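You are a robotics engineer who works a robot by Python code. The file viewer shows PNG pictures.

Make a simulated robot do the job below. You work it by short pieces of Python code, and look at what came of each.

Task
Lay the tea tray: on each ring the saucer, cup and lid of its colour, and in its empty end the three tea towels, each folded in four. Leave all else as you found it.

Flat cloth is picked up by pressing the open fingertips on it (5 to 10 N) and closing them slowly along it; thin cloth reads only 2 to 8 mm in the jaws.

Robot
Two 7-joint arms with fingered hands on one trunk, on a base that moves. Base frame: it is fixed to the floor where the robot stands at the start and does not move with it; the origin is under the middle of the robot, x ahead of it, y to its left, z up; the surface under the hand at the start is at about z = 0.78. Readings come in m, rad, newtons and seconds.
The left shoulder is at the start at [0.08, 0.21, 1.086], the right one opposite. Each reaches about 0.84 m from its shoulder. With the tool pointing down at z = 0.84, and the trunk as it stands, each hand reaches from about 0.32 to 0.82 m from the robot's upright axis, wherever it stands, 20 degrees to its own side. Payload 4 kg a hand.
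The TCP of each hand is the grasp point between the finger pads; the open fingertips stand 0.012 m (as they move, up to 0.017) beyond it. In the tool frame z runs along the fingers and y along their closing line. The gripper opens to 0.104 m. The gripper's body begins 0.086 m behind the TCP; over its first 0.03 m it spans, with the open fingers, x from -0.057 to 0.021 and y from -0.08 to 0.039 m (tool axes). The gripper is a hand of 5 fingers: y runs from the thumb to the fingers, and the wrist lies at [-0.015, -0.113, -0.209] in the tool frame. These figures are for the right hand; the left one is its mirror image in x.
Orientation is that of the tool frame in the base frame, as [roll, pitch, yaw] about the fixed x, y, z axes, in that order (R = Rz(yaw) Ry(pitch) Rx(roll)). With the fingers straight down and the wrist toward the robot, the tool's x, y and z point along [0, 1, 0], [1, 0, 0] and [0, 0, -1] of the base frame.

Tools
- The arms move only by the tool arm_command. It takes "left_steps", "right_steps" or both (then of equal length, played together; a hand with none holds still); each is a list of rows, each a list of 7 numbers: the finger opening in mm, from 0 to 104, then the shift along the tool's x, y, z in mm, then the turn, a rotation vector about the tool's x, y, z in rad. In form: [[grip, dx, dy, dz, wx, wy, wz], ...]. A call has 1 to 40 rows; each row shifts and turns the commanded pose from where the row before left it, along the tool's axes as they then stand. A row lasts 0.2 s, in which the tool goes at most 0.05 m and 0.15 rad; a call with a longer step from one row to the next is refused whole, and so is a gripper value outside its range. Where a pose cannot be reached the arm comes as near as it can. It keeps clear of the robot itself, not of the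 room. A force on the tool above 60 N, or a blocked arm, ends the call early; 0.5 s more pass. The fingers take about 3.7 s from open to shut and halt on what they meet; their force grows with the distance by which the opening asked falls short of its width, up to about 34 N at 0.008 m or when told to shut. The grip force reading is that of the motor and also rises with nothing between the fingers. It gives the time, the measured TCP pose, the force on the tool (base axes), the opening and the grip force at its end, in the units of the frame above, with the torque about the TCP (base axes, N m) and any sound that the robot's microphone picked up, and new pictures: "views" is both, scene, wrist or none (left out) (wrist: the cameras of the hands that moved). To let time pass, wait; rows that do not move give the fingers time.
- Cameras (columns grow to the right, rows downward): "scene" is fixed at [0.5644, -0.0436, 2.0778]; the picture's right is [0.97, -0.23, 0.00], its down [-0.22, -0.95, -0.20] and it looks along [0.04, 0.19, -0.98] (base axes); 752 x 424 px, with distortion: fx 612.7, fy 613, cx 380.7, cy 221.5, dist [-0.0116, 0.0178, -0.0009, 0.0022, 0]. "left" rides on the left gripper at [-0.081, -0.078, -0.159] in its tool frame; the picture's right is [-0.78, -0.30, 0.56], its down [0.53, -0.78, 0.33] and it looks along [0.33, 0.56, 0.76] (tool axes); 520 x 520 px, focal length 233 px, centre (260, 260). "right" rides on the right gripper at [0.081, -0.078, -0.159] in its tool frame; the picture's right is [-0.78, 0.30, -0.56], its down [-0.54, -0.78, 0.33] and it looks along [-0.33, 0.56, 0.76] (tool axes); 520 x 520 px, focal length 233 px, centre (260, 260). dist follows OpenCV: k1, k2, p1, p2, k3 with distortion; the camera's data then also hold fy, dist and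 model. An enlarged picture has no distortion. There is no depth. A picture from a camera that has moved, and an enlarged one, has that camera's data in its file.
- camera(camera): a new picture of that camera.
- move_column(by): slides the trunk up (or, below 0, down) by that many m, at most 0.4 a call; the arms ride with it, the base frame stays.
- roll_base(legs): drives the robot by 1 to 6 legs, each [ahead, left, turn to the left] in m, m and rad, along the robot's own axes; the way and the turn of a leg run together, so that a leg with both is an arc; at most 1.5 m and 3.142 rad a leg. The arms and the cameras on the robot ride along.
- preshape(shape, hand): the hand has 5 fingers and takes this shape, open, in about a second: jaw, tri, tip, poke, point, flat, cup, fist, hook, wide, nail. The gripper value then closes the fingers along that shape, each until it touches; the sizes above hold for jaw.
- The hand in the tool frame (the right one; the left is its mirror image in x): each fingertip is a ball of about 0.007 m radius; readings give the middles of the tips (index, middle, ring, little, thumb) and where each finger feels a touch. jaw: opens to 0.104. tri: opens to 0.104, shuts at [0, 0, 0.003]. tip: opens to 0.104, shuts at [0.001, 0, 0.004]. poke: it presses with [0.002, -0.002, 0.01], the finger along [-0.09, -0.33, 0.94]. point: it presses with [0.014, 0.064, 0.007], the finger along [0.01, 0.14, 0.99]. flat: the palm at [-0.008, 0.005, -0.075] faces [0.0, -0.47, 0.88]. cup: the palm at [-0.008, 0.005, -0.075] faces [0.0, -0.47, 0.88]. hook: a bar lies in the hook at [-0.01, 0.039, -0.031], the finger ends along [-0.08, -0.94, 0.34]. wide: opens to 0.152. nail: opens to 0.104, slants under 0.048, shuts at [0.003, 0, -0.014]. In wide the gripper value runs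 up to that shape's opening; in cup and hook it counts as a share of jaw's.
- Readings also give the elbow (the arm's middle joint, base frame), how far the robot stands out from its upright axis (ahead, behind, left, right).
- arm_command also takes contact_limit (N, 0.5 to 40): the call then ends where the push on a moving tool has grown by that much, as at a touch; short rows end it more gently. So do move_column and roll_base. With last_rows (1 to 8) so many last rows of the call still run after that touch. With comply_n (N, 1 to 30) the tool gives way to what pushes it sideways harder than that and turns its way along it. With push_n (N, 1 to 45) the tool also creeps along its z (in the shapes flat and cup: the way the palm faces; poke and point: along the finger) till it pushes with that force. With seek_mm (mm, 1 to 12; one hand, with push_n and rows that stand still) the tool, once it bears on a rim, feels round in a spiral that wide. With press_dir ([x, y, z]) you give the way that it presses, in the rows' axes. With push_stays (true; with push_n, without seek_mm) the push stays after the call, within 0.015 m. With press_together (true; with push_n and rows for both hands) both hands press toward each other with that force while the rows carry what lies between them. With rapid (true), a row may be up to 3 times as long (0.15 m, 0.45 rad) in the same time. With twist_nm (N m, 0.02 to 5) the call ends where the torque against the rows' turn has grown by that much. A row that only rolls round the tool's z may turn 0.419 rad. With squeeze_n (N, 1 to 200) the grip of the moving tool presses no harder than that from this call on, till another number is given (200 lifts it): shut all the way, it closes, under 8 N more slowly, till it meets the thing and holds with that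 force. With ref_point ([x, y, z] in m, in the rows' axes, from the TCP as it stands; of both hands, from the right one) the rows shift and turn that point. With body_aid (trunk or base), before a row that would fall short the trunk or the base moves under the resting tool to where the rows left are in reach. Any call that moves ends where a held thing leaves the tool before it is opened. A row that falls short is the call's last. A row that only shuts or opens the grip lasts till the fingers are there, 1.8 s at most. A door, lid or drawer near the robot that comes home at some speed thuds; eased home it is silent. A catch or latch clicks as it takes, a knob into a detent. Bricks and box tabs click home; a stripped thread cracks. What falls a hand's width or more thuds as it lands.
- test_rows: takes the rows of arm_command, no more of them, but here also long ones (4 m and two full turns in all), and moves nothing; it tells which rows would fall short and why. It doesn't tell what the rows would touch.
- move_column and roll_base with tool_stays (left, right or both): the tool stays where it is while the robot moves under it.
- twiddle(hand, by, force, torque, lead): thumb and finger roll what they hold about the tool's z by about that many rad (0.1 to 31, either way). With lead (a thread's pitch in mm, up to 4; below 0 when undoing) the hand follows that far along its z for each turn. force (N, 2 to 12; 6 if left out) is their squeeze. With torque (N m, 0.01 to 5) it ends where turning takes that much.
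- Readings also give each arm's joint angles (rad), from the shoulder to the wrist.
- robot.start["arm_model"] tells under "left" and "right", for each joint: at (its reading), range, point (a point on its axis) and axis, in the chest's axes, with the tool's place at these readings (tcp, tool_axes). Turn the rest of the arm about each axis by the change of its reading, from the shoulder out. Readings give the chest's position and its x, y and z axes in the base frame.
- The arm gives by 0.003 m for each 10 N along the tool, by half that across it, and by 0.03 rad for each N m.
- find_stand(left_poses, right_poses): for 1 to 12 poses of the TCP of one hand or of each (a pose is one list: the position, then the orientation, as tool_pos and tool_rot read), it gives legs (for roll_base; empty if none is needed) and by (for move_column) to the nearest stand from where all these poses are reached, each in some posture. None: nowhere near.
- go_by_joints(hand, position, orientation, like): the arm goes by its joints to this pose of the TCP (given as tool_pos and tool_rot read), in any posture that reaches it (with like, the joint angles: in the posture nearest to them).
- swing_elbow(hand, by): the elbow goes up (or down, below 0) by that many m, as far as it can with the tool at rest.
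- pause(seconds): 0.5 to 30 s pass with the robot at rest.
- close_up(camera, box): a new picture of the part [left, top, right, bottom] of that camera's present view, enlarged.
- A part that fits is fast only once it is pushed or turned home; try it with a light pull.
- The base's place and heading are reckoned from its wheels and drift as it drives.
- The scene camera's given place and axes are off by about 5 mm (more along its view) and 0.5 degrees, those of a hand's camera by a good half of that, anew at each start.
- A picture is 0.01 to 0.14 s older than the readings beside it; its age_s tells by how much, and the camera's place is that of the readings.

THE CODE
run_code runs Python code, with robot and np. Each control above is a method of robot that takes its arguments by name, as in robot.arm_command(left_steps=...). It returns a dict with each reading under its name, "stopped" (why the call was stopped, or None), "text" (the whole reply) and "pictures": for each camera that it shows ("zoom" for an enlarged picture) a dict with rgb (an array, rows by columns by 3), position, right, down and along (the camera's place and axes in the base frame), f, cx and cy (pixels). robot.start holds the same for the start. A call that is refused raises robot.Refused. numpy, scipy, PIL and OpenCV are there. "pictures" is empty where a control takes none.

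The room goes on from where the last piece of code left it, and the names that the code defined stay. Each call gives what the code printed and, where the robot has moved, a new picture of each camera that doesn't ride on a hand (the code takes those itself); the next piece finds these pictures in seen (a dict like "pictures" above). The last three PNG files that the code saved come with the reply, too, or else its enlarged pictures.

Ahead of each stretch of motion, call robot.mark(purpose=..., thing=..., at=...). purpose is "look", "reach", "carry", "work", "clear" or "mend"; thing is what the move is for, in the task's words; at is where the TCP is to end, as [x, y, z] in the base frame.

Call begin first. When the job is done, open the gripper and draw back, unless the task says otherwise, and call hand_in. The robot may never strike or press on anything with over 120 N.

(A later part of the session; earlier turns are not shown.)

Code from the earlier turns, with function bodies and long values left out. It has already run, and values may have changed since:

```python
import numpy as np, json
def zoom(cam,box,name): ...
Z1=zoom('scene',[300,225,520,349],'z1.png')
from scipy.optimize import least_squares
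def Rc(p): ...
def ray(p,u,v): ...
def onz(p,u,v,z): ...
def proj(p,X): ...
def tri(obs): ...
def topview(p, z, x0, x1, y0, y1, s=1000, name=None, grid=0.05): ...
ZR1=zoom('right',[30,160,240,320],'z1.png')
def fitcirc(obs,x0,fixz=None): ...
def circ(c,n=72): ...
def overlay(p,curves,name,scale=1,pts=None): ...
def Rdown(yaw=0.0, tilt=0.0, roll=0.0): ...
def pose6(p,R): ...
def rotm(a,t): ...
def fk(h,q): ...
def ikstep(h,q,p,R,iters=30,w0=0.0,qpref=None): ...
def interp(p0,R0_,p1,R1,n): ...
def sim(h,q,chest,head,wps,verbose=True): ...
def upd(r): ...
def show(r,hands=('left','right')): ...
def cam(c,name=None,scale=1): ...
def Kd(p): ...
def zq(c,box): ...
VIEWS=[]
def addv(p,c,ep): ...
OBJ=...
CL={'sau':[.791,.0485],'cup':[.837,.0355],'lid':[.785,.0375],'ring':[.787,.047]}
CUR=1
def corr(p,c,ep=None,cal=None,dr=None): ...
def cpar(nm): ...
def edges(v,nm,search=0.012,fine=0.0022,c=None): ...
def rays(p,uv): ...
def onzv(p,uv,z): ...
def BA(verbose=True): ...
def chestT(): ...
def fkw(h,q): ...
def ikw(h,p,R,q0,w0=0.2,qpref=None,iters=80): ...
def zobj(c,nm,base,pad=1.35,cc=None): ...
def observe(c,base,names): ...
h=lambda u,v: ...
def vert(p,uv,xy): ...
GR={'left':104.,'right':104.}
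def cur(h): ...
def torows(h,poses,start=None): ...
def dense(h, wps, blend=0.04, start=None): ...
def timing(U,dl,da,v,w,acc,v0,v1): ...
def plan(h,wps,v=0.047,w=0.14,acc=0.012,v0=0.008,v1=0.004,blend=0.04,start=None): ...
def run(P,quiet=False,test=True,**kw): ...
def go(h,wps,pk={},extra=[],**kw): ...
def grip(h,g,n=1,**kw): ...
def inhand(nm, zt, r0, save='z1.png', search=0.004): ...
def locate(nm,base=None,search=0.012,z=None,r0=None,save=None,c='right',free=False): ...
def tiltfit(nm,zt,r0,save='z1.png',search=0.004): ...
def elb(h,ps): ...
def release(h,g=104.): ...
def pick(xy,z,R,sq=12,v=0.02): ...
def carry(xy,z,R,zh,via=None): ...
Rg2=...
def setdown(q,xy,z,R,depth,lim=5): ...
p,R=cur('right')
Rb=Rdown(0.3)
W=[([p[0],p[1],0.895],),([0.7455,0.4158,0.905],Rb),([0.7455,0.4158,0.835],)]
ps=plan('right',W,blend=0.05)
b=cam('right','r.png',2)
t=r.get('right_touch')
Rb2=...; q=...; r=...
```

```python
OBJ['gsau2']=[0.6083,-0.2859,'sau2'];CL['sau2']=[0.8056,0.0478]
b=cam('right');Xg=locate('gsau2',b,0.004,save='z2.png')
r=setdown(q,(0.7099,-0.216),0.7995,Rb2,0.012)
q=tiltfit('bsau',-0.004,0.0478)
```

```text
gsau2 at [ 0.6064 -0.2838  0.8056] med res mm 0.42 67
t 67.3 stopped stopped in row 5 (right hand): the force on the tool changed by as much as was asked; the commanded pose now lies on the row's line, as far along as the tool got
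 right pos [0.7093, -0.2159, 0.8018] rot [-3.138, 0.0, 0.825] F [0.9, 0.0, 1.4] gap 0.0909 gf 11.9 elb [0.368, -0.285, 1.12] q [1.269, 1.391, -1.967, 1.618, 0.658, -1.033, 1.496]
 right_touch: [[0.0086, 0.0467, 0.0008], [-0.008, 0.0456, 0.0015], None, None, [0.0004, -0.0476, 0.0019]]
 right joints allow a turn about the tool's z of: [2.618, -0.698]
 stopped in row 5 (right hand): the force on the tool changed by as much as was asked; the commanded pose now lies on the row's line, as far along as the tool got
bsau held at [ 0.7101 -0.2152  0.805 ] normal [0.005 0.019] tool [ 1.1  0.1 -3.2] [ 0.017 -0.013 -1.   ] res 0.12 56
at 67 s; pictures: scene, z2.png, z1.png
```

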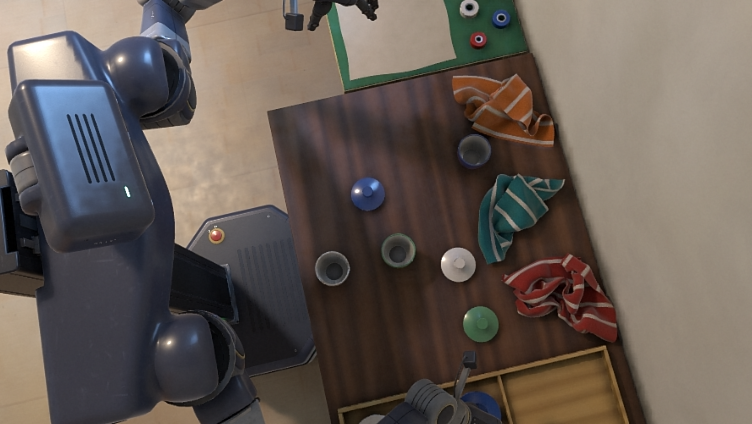

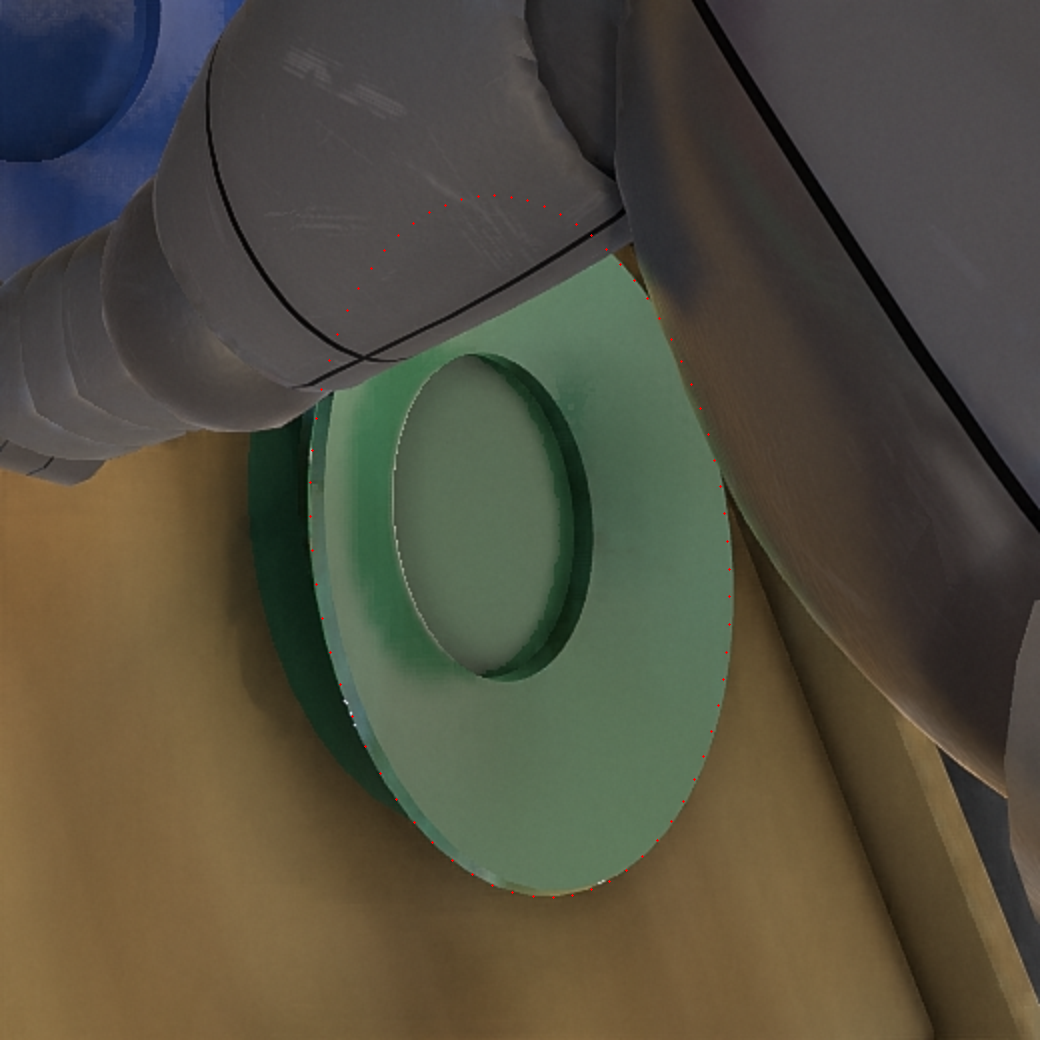

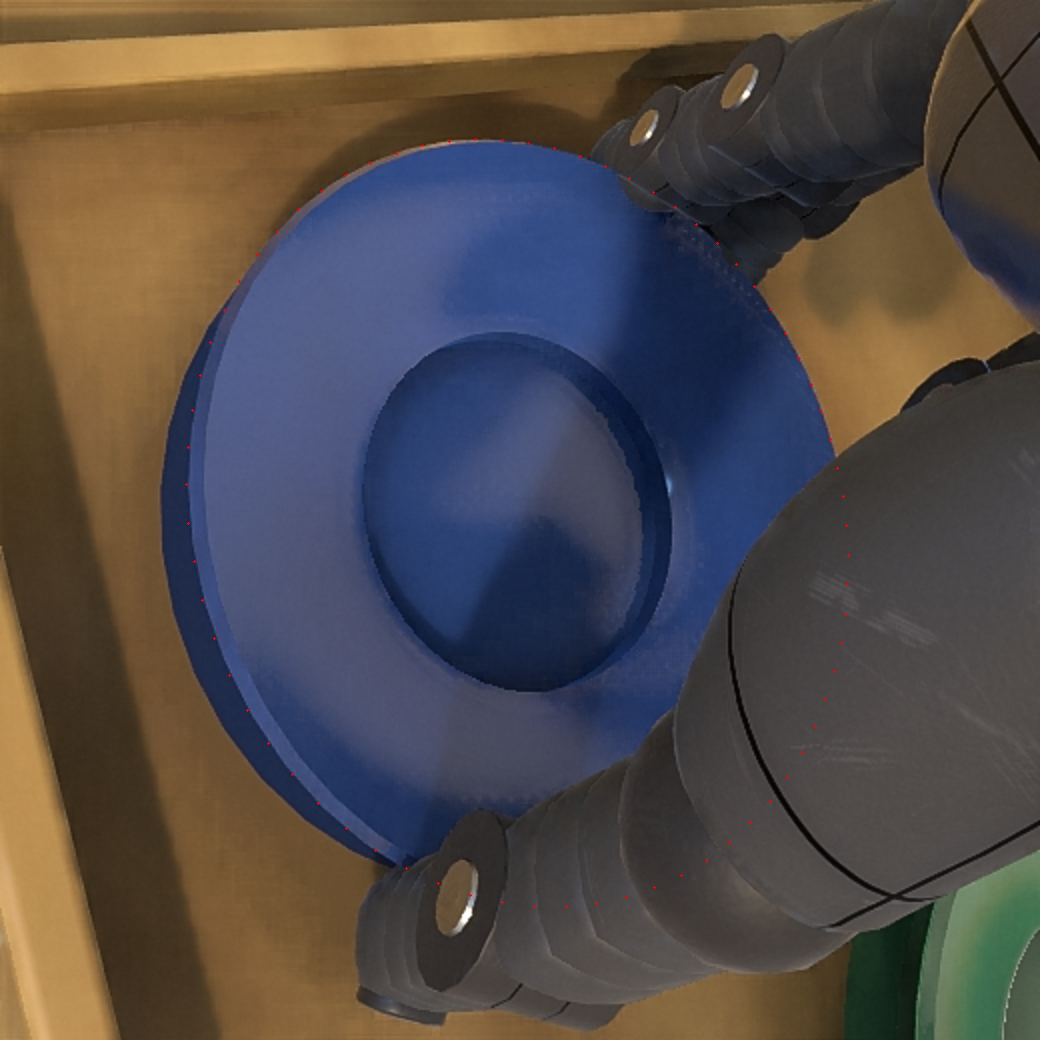

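```python
robot.mark(purpose='clear',thing='blue saucer',at=[0.709,-0.216,0.86])
release('right')
robot.mark(purpose='reach',thing='green cup',at=[0.6322,0.1393,0.828])
p,R=cur('right');Rc_=Rdown(0.0)
W=[([p[0],p[1],0.89],),([0.6322,0.1393,0.905],Rc_,94),([0.6322,0.1393,0.865],)]
ps=plan('right',W,blend=0.04);elb('right',ps)
r=run({'right':ps})
b=cam('right','r.png',2);X=locate('gcup',b,0.004,save='z1.png')
```

```text
opened 0.102 None None
right elbow y -0.29..-0.17 zmin 1.13 end [ 0.54 -0.17  1.13] [ 0.55  1.44 -1.89  2.08  0.64 -1.41  1.71] err 0.000
t 72.4 stopped None
 right pos [0.6332, 0.1393, 0.8659] rot [-3.14, -0.002, 1.571] F [0.4, 0.0, 0.8] gap 0.0951 gf 0.1 elb [0.538, -0.172, 1.128] q [0.569, 1.44, -1.873, 2.093, 0.646, -1.417, 1.691]
 right joints allow a turn about the tool's z of: [1.571, -0.873]
gcup at [0.6324 0.1389 0.8417] med res mm 0.05 88
at 72 s; pictures: scene, r.png, z1.png
```

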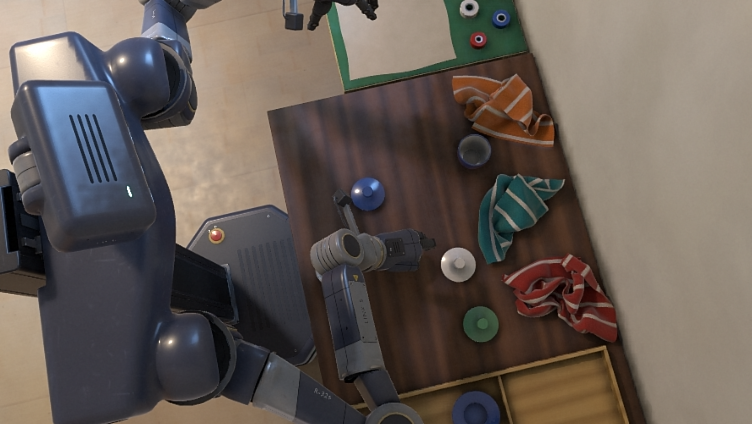

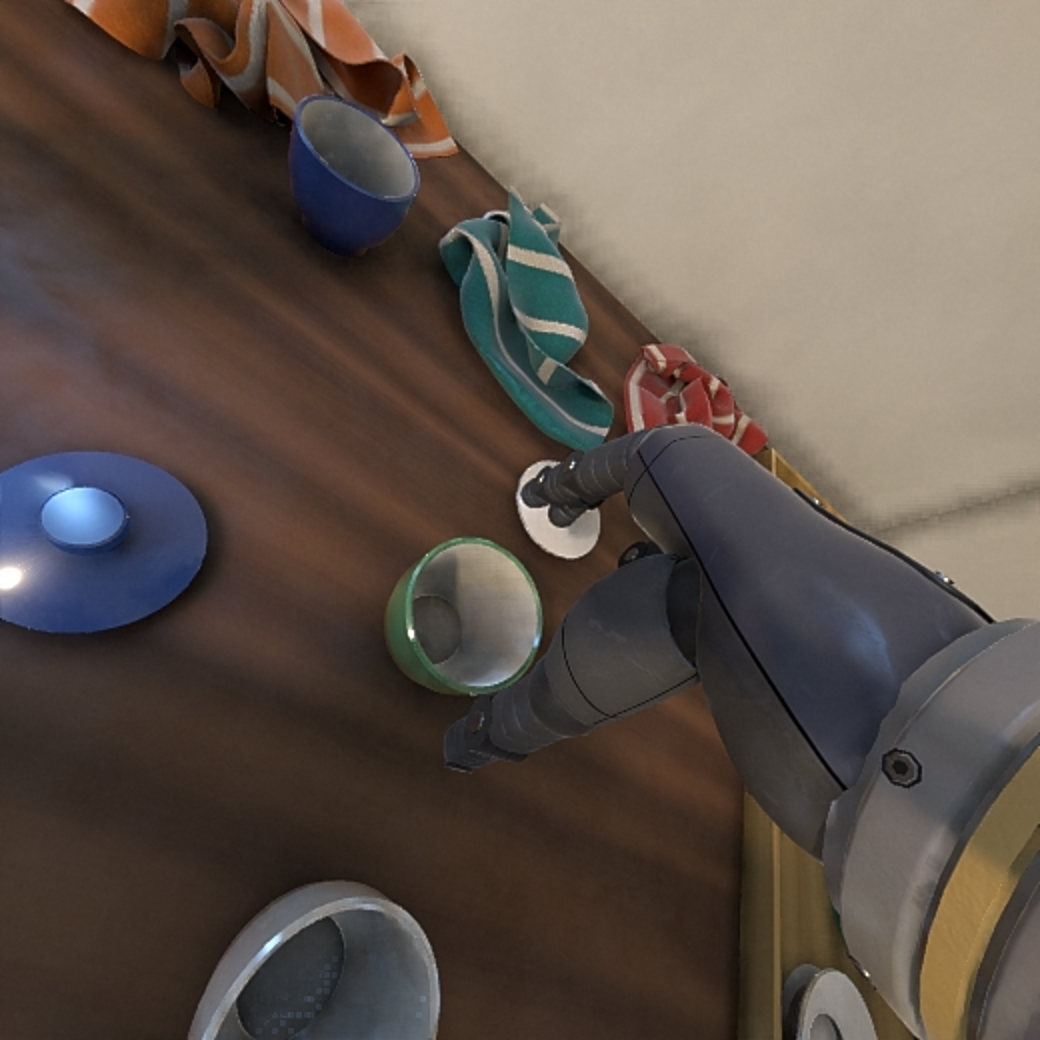

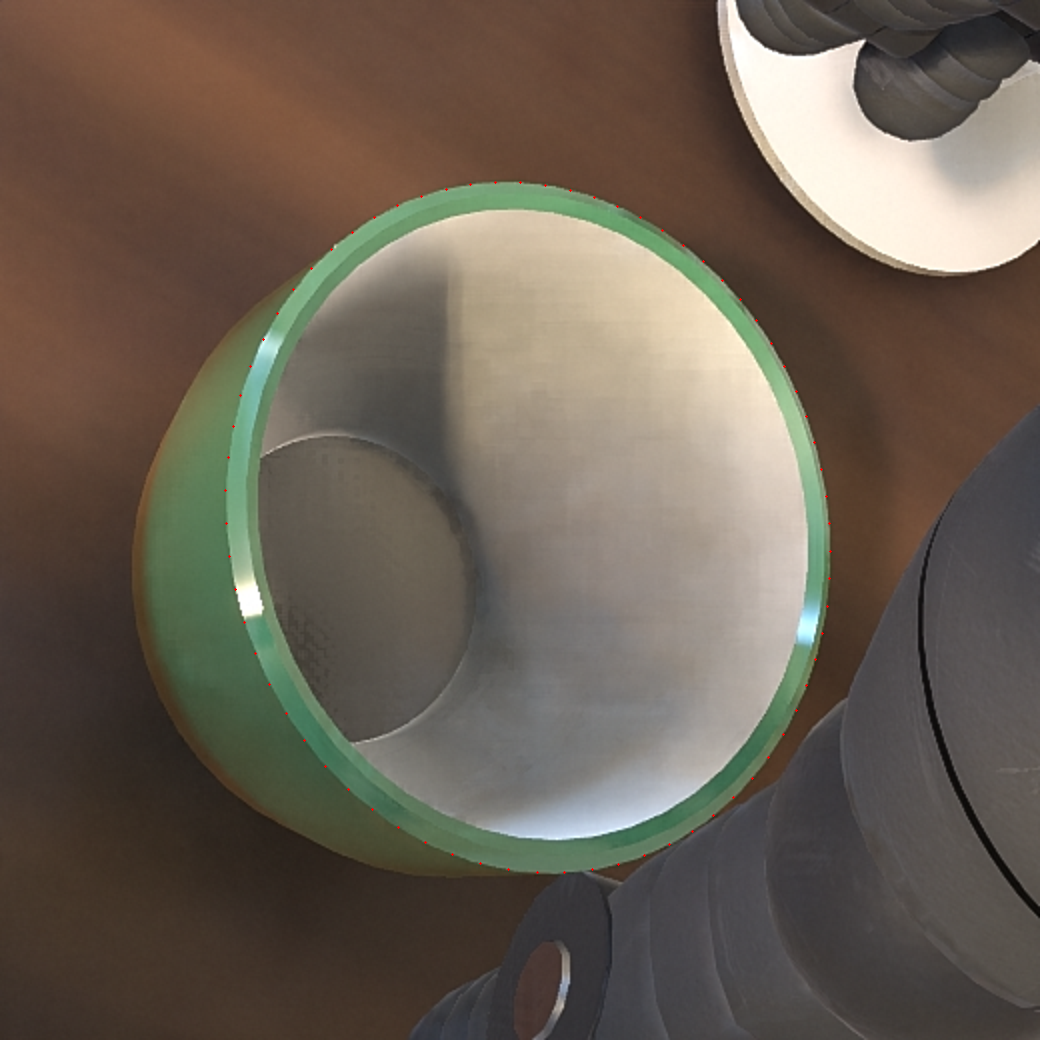

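```python
r=pick((0.6324,0.1389),0.832,Rc_)
t=r.get('right_touch')
if t and t[0] and t[1] and t[4]:
    robot.mark(purpose='carry',thing='green cup',at=[0.6075,-0.285,0.846])
    Rc2=Rdown(-0.45)
    r=carry((0.6075,-0.285),0.868,Rc2,0.90)
    if not r['stopped']: q=tiltfit('gcup',-0.0097,0.0348);b=cam('right','r.png',2);locate('gsau2',b,0.003,save='z2.png')
```

```text
at [0.6328, 0.1389, 0.8311] [0.2, 0.7, 0.2]
grip 0.06 12.1 [[0.0087, 0.0335, 0.0035], [-0.0081, 0.0317, 0.0033], None, None, [0.0007, -0.0346, 0.0016]] [0.2, 0.8, 0.2]
right elbow y -0.30..-0.17 zmin 1.11 end [ 0.23 -0.29  1.2 ] [ 1.75  1.67 -1.98  1.83  1.04 -0.64  0.86] err 0.000
t 80.3 stopped None
 right pos [0.6059, -0.2858, 0.8681] rot [-3.14, 0.002, 1.122] F [0.1, -0.4, -0.8] gap 0.0600 gf 12.3 elb [0.225, -0.286, 1.204] q [1.754, 1.689, -1.988, 1.836, 1.052, -0.623, 0.859]
 right_touch: [[0.0081, 0.033, 0.0036], [-0.0076, 0.0306, 0.0025], None, None, [0.0006, -0.0333, 0.002]]
 right joints allow a turn about the tool's z of: [2.443, -0.175]
gcup held at [ 0.6082 -0.2936  0.8675] normal [0.07  0.047] tool [-6.   5.4  0.6] [ 0.071  0.041 -1.   ] res 0.26 69
gsau2 at [ 0.6073 -0.2853  0.8056] med res mm 0.06 58
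at 80 s; pictures: scene, z1.png, r.png, z2.png
```

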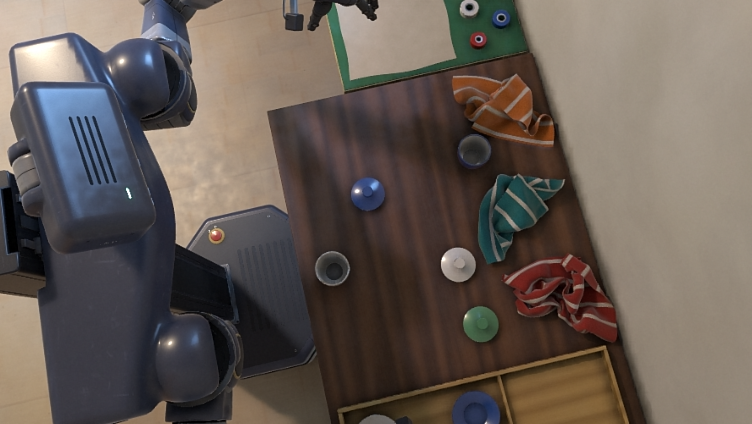

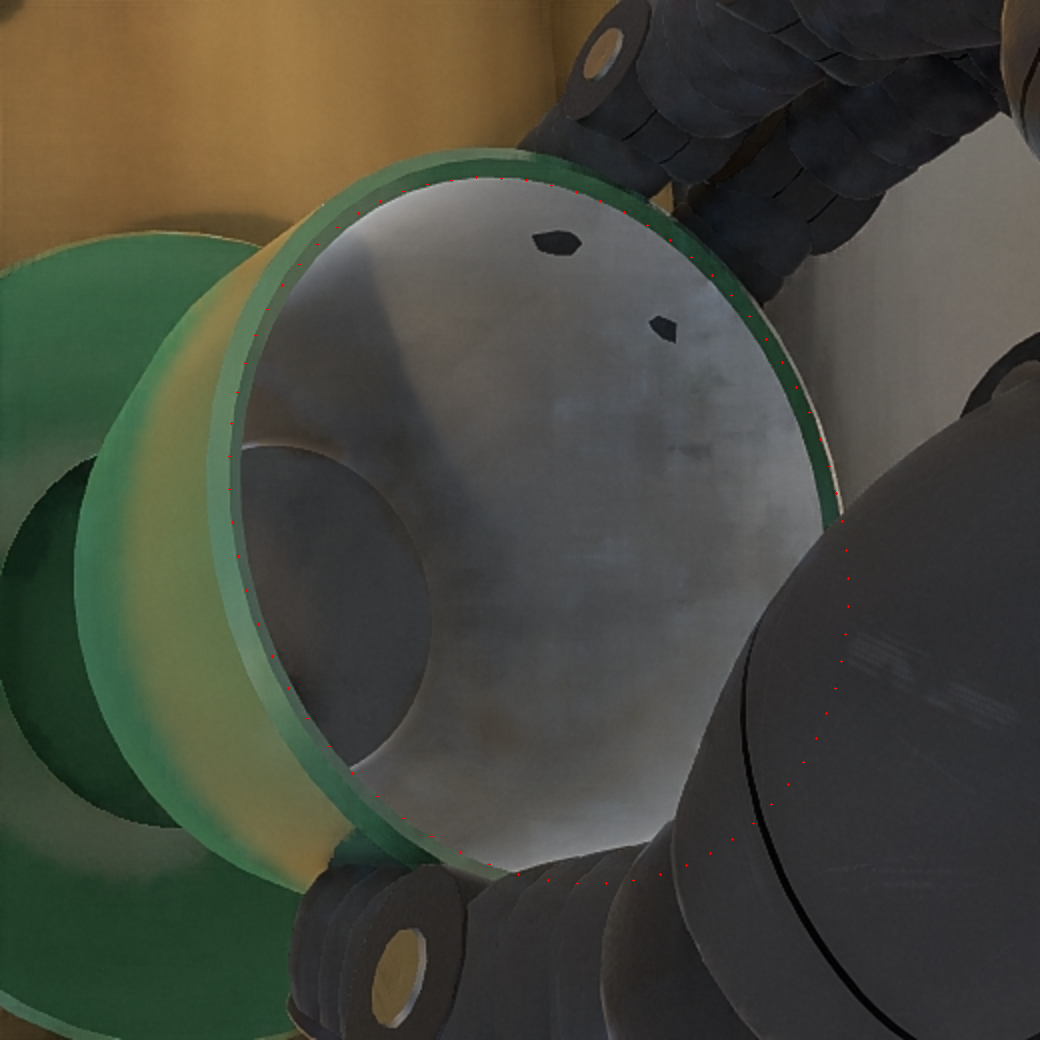

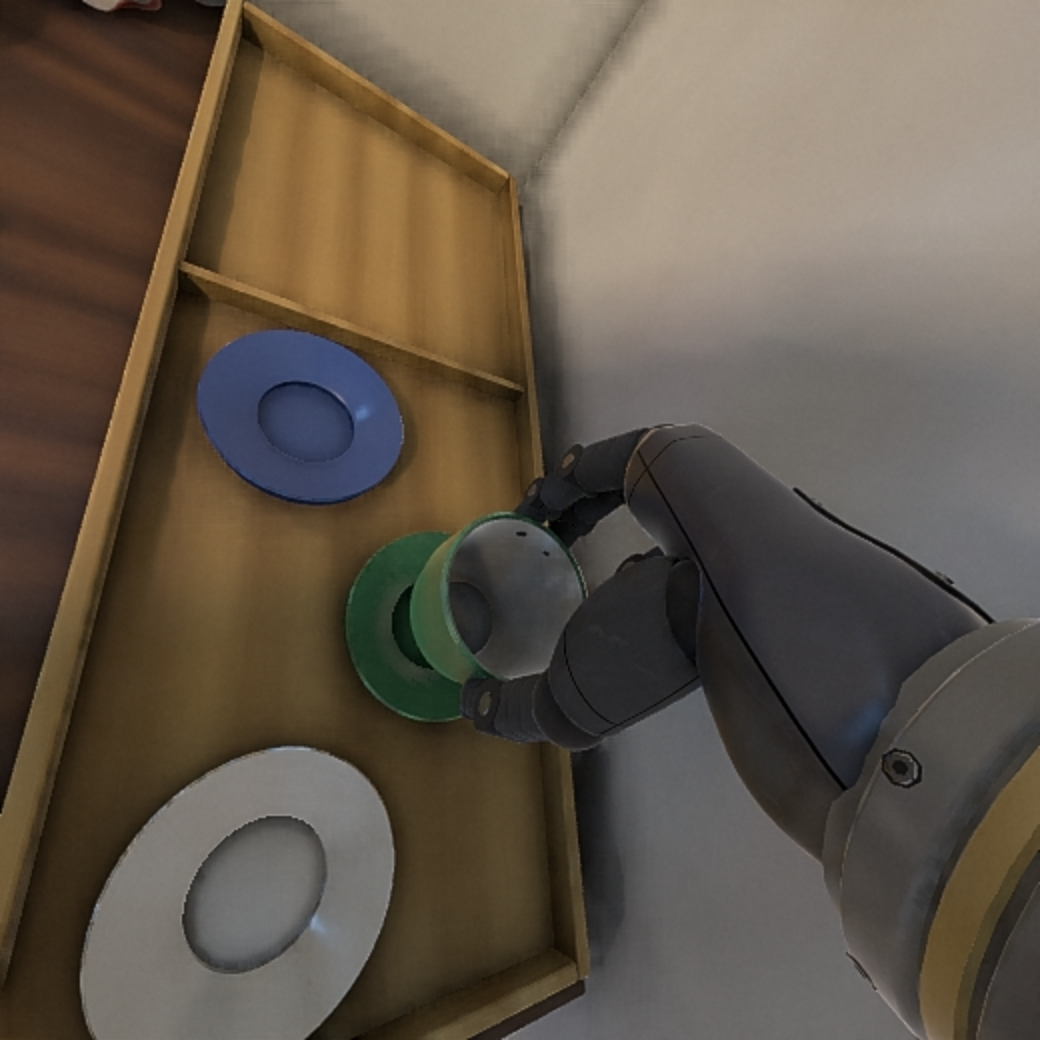

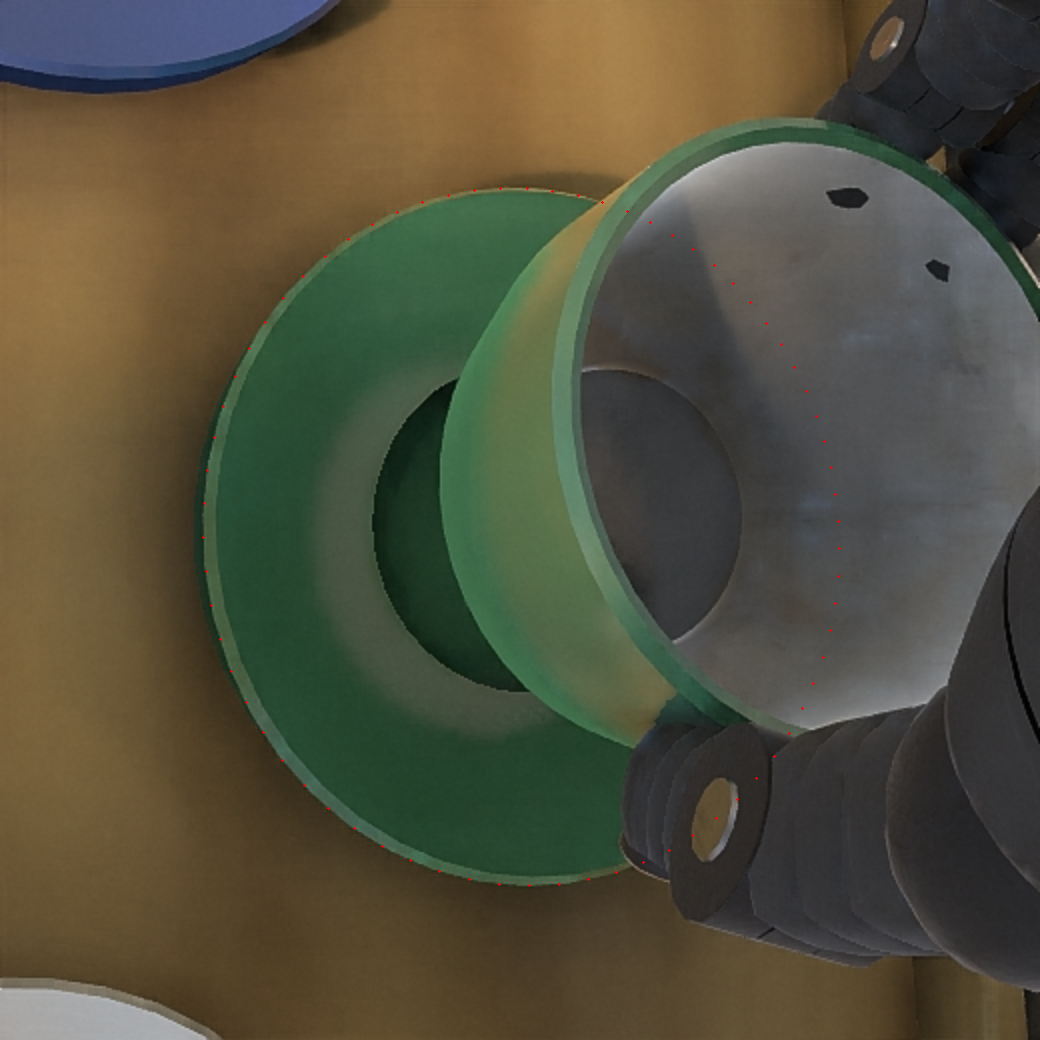

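```python
cZ1=corr(Z1,'scene');cZR1=corr(ZR1,'right',0)
print(fitcirc([(cZ1,[(90,157),(149,157),(120,128),(120,186)]),(cZR1,[(92,371),(174,367),(134,338),(132,401)])],[.5,.13,.79,.018]))
for iv,nm in [(0,'gcup'),(3,'gcup'),(14,'gcup'),(9,'gcup')]:
    v=VIEWS[iv];c=cpar(nm);c[3]=0.0318;e=edges(v,nm,0,fine=0.001,c=c)
    if e is not None:
        X=onzv(corr(v['p'],v['cam'],v['ep']),e,c[2]);print(iv,np.median(np.hypot(*(X[:,:2]-c[:2]).T)).round(4))
```

```text
(array([0.49332852, 0.13330085, 0.79114028, 0.01825765]), np.float64(0.00026660992129926703))
0 0.032
3 0.0318
14 0.0319
9 0.0319
at 80 s; pictures: none, as the robot has not moved
```

```python
def cupfit(nm,zt=-0.010,save='z1.png'):
    p,R=cur('right');c=p+R@[0,0,zt];base=cam('right');Z=zobj('right',nm,base,cc=[*c,0.036]);pc=corr(Z,'right');v=dict(p=Z,cam='right',ep=CUR,obs={})
    q=np.r_[c,0,0];o=pc['position']
    for it in range(2):
        n=np.array([q[3],q[4],1.]);cb=q[:3]-n*0.0505
        e1=edges(v,nm,0.002 if it==0 else 0,fine=0.0013,c=[*q[:3],0.0319]);e2=edges(v,nm,0.003 if it==0 else 0,fine=0.0013,c=[*cb,0.01826])
        if e2 is not None:
            X=onzv(pc,e2,q[2]);e2=e2[np.hypot(*(X[:,:2]-q[:2]).T)<0.030]
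        def res(q):
            n=np.array([q[3],q[4],1.]);n/=np.linalg.norm(n);out=[]
            for e,dz,r0 in((e1,0,0.0319),(e2,0.0505,0.01826)):
                if e is None or len(e)<3:continue
                d=rays(pc,e);c_=q[:3]-n*dz;t=((c_-o)@n)/(d@n);out.append(np.linalg.norm(o+d*t[:,None]-c_,axis=1)-r0)
            return np.r_[np.concatenate(out),2e-3*q[3:],0.2*(q[2]-c[2])]
        s=least_squares(res,q,loss='cauchy',f_scale=2e-4,x_scale=[1e-3]*3+[.02]*2);q=s.x
    n=np.array([q[3],q[4],1.])
    print(nm,'rim',q[:3].round(4),'normal',q[3:].round(3),'foot',(q[:3]-n*0.059).round(4),'tool',(R.T@(q[:3]-p)*1e3).round(1),'res',round(np.median(np.abs(s.fun))*1e3,2))
    Cs=[]
    for dz,r0 in((0,.0319),(.0505,.01826)):
        c_=q[:3]-n*dz;C=circ([*c_,r0]);C[:,2]-=(C[:,:2]-c_[:2])@q[3:];Cs.append(C)
    if save:overlay(pc,Cs,save,2)
    return q
q=cupfit('gcup')
OBJ['bsau2']=[0.7101,-0.2152,'sau2'];b=cam('right');locate('bsau2',b,0.003);locate('wsau2',b,0.003)
```

```text
gcup rim [ 0.604  -0.2837  0.881 ] normal [ 0.002 -0.025] foot [ 0.6039 -0.2822  0.822 ] tool [  1.1  -2.6 -12.9] res 0.1
bsau2 at [ 0.7096 -0.2147  0.8056] med res mm 0.19 90
wsau2 at [ 0.5082 -0.2151  0.8056] med res mm 0.06 68
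at 80 s; pictures: z1.png
```

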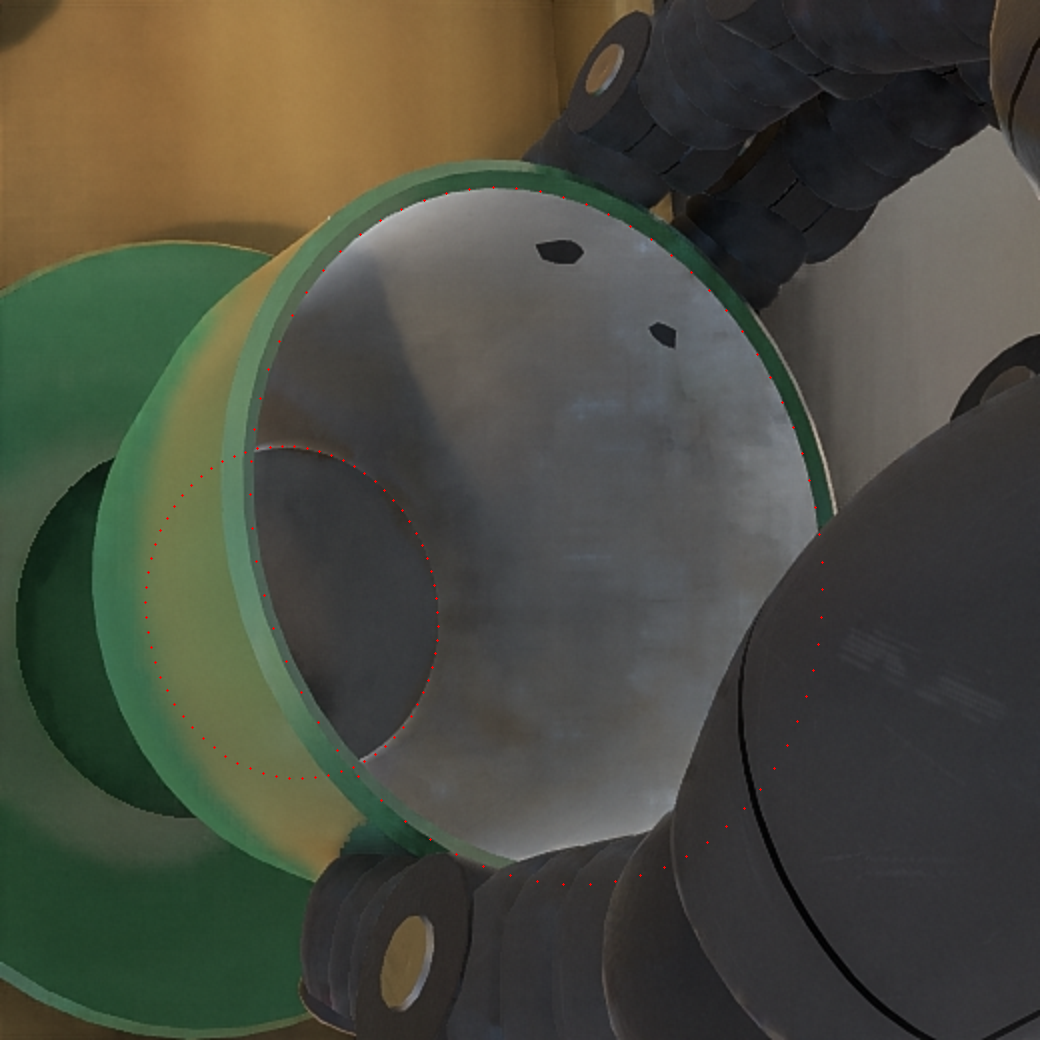

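```python
q_=np.array([0.6047,-0.284,0.879,0,0])
r=setdown(q_,(0.6073,-0.2853),0.838,Rc2,0.059)
q=cupfit('gcup')
```

```text
t 82.8 stopped stopped in row 8 (right hand): the force on the tool changed by as much as was asked; the commanded pose now lies on the row's line, as far along as the tool got
 right pos [0.6087, -0.2872, 0.8409] rot [3.142, 0.002, 1.122] F [0.1, 0.2, 0.7] gap 0.0597 gf 11.9 elb [0.229, -0.289, 1.178] q [1.74, 1.6, -2.019, 1.794, 0.953, -0.616, 0.883]
 right_touch: [[0.0083, 0.0325, 0.0028], [-0.0081, 0.0314, 0.0028], None, None, [0.0009, -0.0341, 0.0016]]
 right joints allow a turn about the tool's z of: [2.618, -0.175]
 stopped in row 8 (right hand): the force on the tool changed by as much as was asked; the commanded pose now lies on the row's line, as far along as the tool got
gcup rim [ 0.6068 -0.2859  0.8536] normal [ 0.003 -0.028] foot [ 0.6066 -0.2842  0.7946] tool [  0.3  -2.3 -12.7] res 0.11
at 83 s; pictures: scene, z1.png
```

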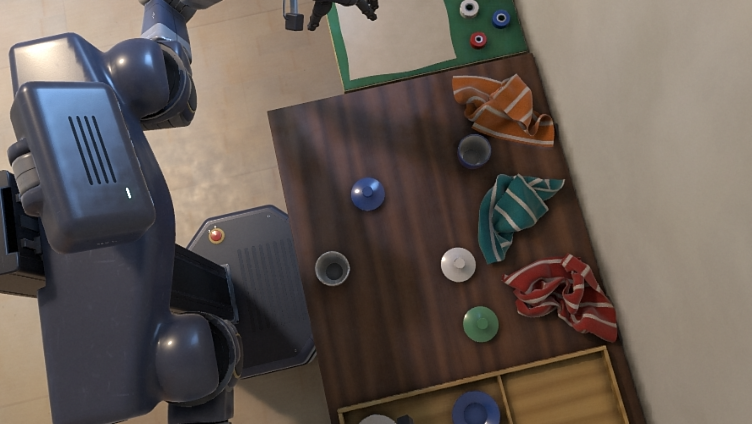

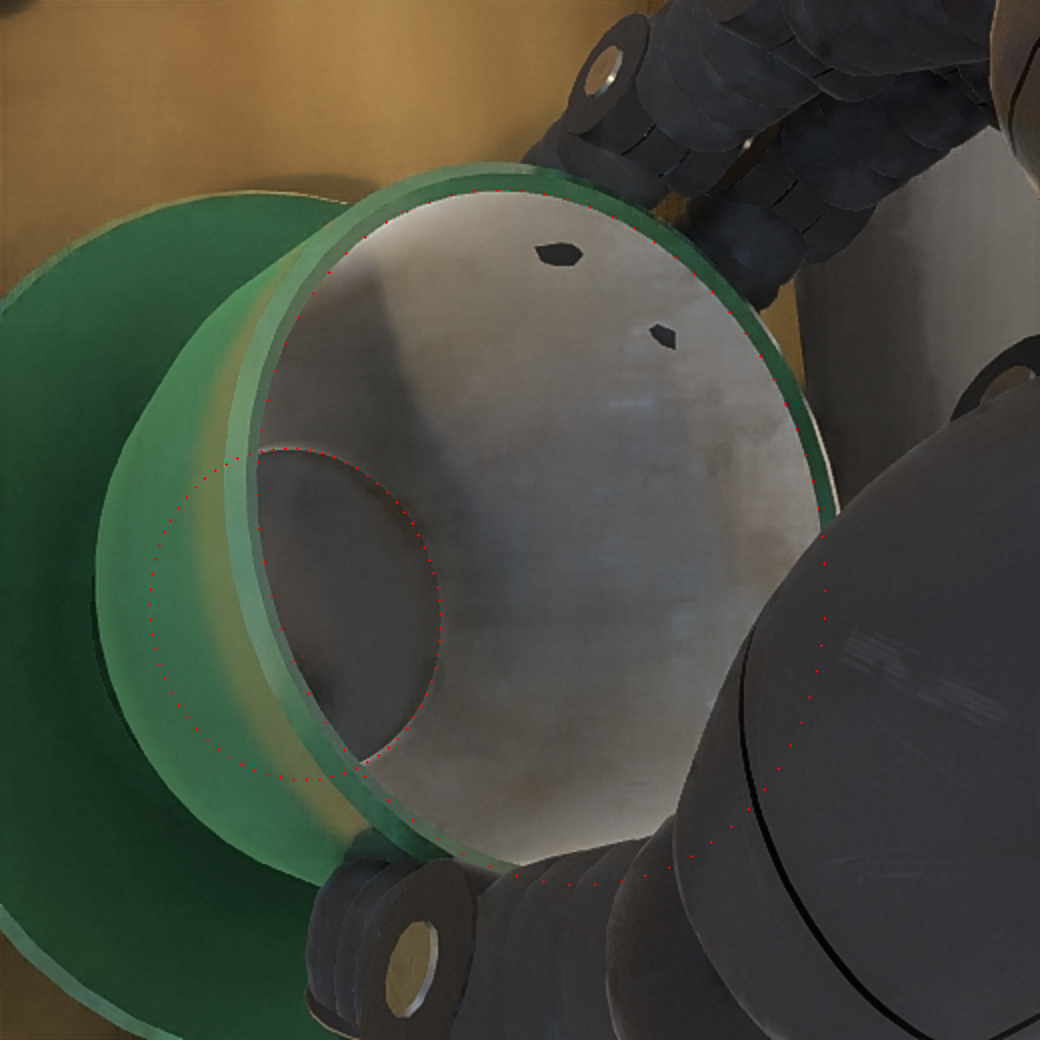

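```python
robot.mark(purpose='clear',thing='green cup',at=[0.6087,-0.287,0.9])
release('right',90)
robot.mark(purpose='reach',thing='blue cup',at=[0.838,0.3112,0.832])
p,R=cur('right');Rc_=Rdown(0.15)
W=[([p[0],p[1],0.905],),([0.838,0.3112,0.905],Rc_,92),([0.838,0.3112,0.865],)]
ps=plan('right',W,blend=0.03);elb('right',ps)
r=run({'right':ps})
b=cam('right','r.png',2);X=locate('bcup',b,0.003,save='z1.png',r0=0.0319,z=0.8413);Rbc=b
```

```text
opened 0.0906 None None
right elbow y -0.29..0.02 zmin 1.13 end [0.59 0.02 1.13] [-0.11  1.47 -1.75  0.91  1.02 -1.01  1.11] err 0.000
t 89.2 stopped None
 right pos [0.8422, 0.3099, 0.8674] rot [3.136, -0.002, 1.717] F [0.8, 0.4, 0.9] gap 0.0915 gf 0.1 elb [0.595, 0.013, 1.134] q [-0.093, 1.461, -1.726, 0.929, 0.988, -1.014, 1.112]
 right joints allow a turn about the tool's z of: [0.873, -1.396]
bcup at [0.8385 0.3119 0.8413] med res mm 0.15 79
at 89 s; pictures: scene, r.png, z1.png
```

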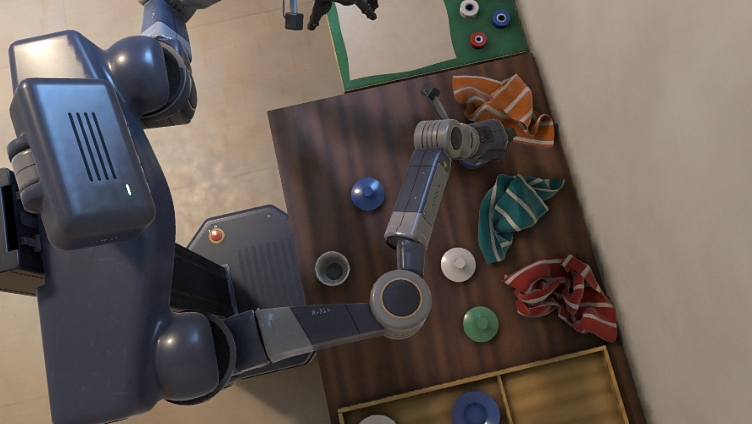

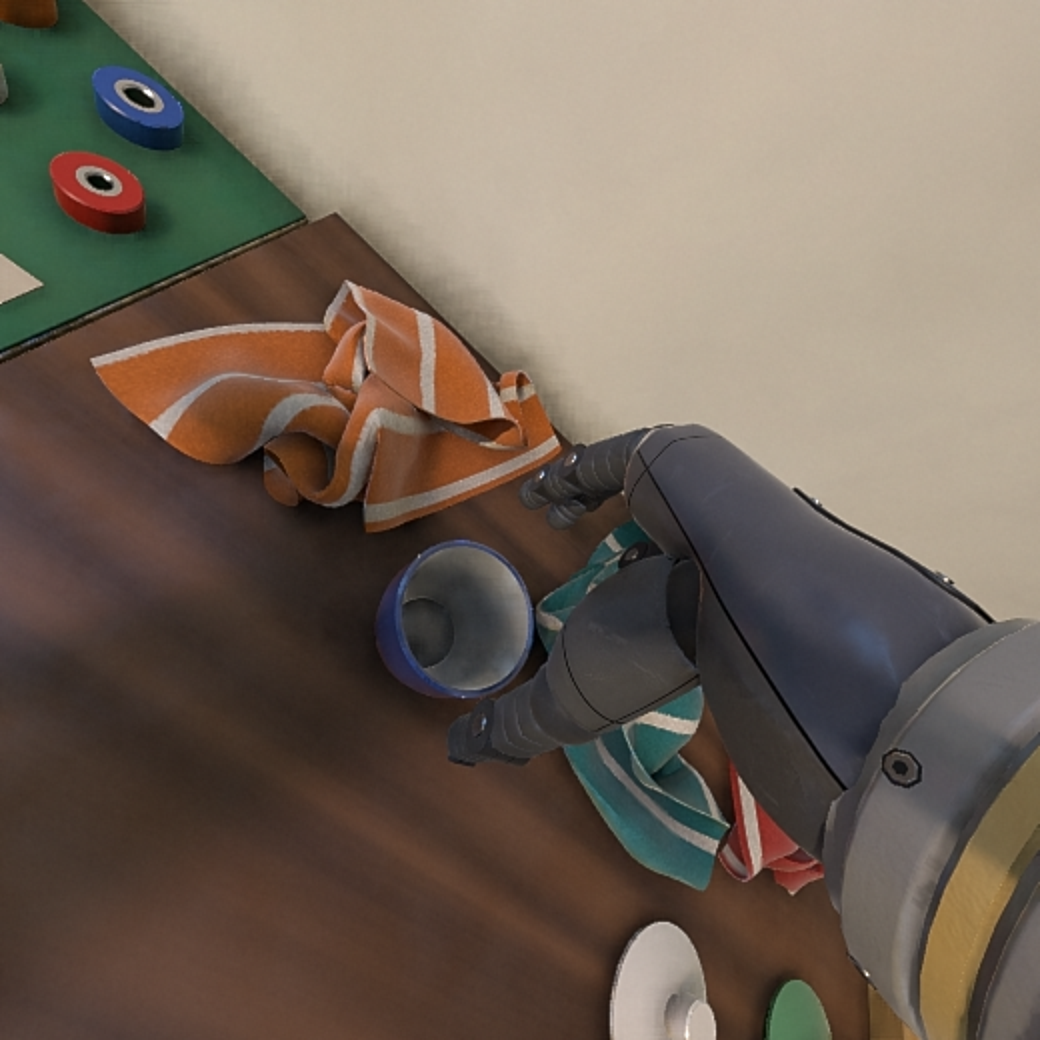

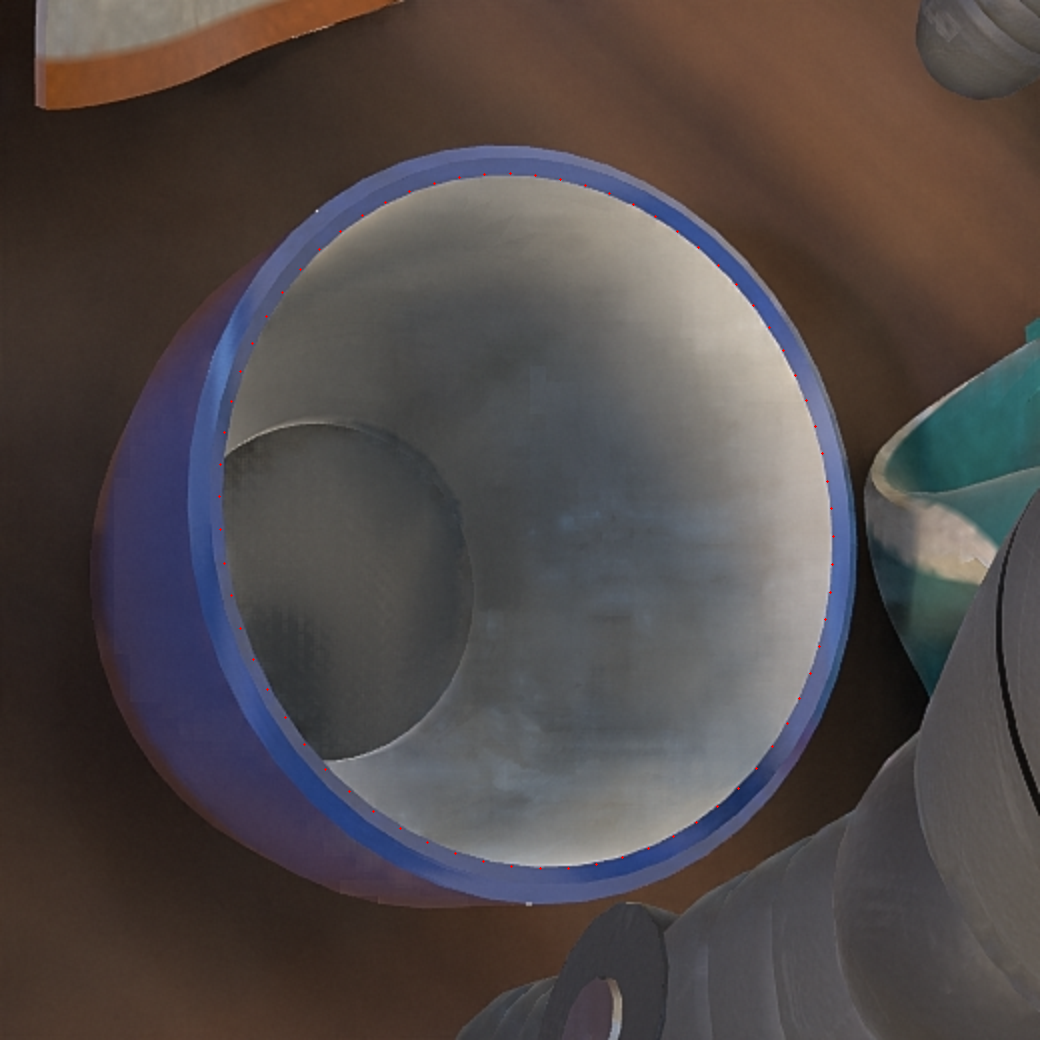

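```python
r=pick((0.8385,0.3116),0.8315,Rc_)
t=r.get('right_touch')
if t and t[0] and t[1] and t[4]:
    robot.mark(purpose='carry',thing='blue cup',at=[0.7097,-0.215,0.841])
    r=carry((0.7105,-0.2155),0.863,Rc2,0.91)
    if not r['stopped']: q=cupfit('bcup');b=cam('right','r.png',2);X=locate('bsau2',b,0.003)
```

```text
at [0.8382, 0.3117, 0.8315] [-0.3, 0.7, 0.5]
grip 0.0597 11.6 [[0.0084, 0.0337, 0.0037], [-0.0069, 0.0325, 0.0029], None, None, [0.0003, -0.0327, 0.0016]] [-0.3, 0.7, 0.4]
right elbow y -0.29..0.02 zmin 1.12 end [ 0.34 -0.29  1.17] [ 1.37  1.57 -1.9   1.7   0.92 -0.86  1.11] err 0.000
t 97.9 stopped None
 right pos [0.7115, -0.216, 0.8638] rot [-3.141, 0.0, 1.122] F [0.6, 0.0, -1.0] gap 0.0591 gf 12.4 elb [0.338, -0.294, 1.166] q [1.372, 1.569, -1.89, 1.7, 0.927, -0.86, 1.098]
 right_touch: [[0.0086, 0.0339, 0.0036], [-0.0069, 0.0321, 0.0036], None, None, [0.0008, -0.032, 0.0023]]
 right joints allow a turn about the tool's z of: [2.618, -0.349]
bcup rim [ 0.7119 -0.2145  0.875 ] normal [ 0.002 -0.017] foot [ 0.7117 -0.2134  0.816 ] tool [  1.5  -0.3 -11.2] res 0.17
bsau2 at [ 0.71   -0.2148  0.8056] med res mm 0.44 63
at 98 s; pictures: scene, z1.png, r.png
```

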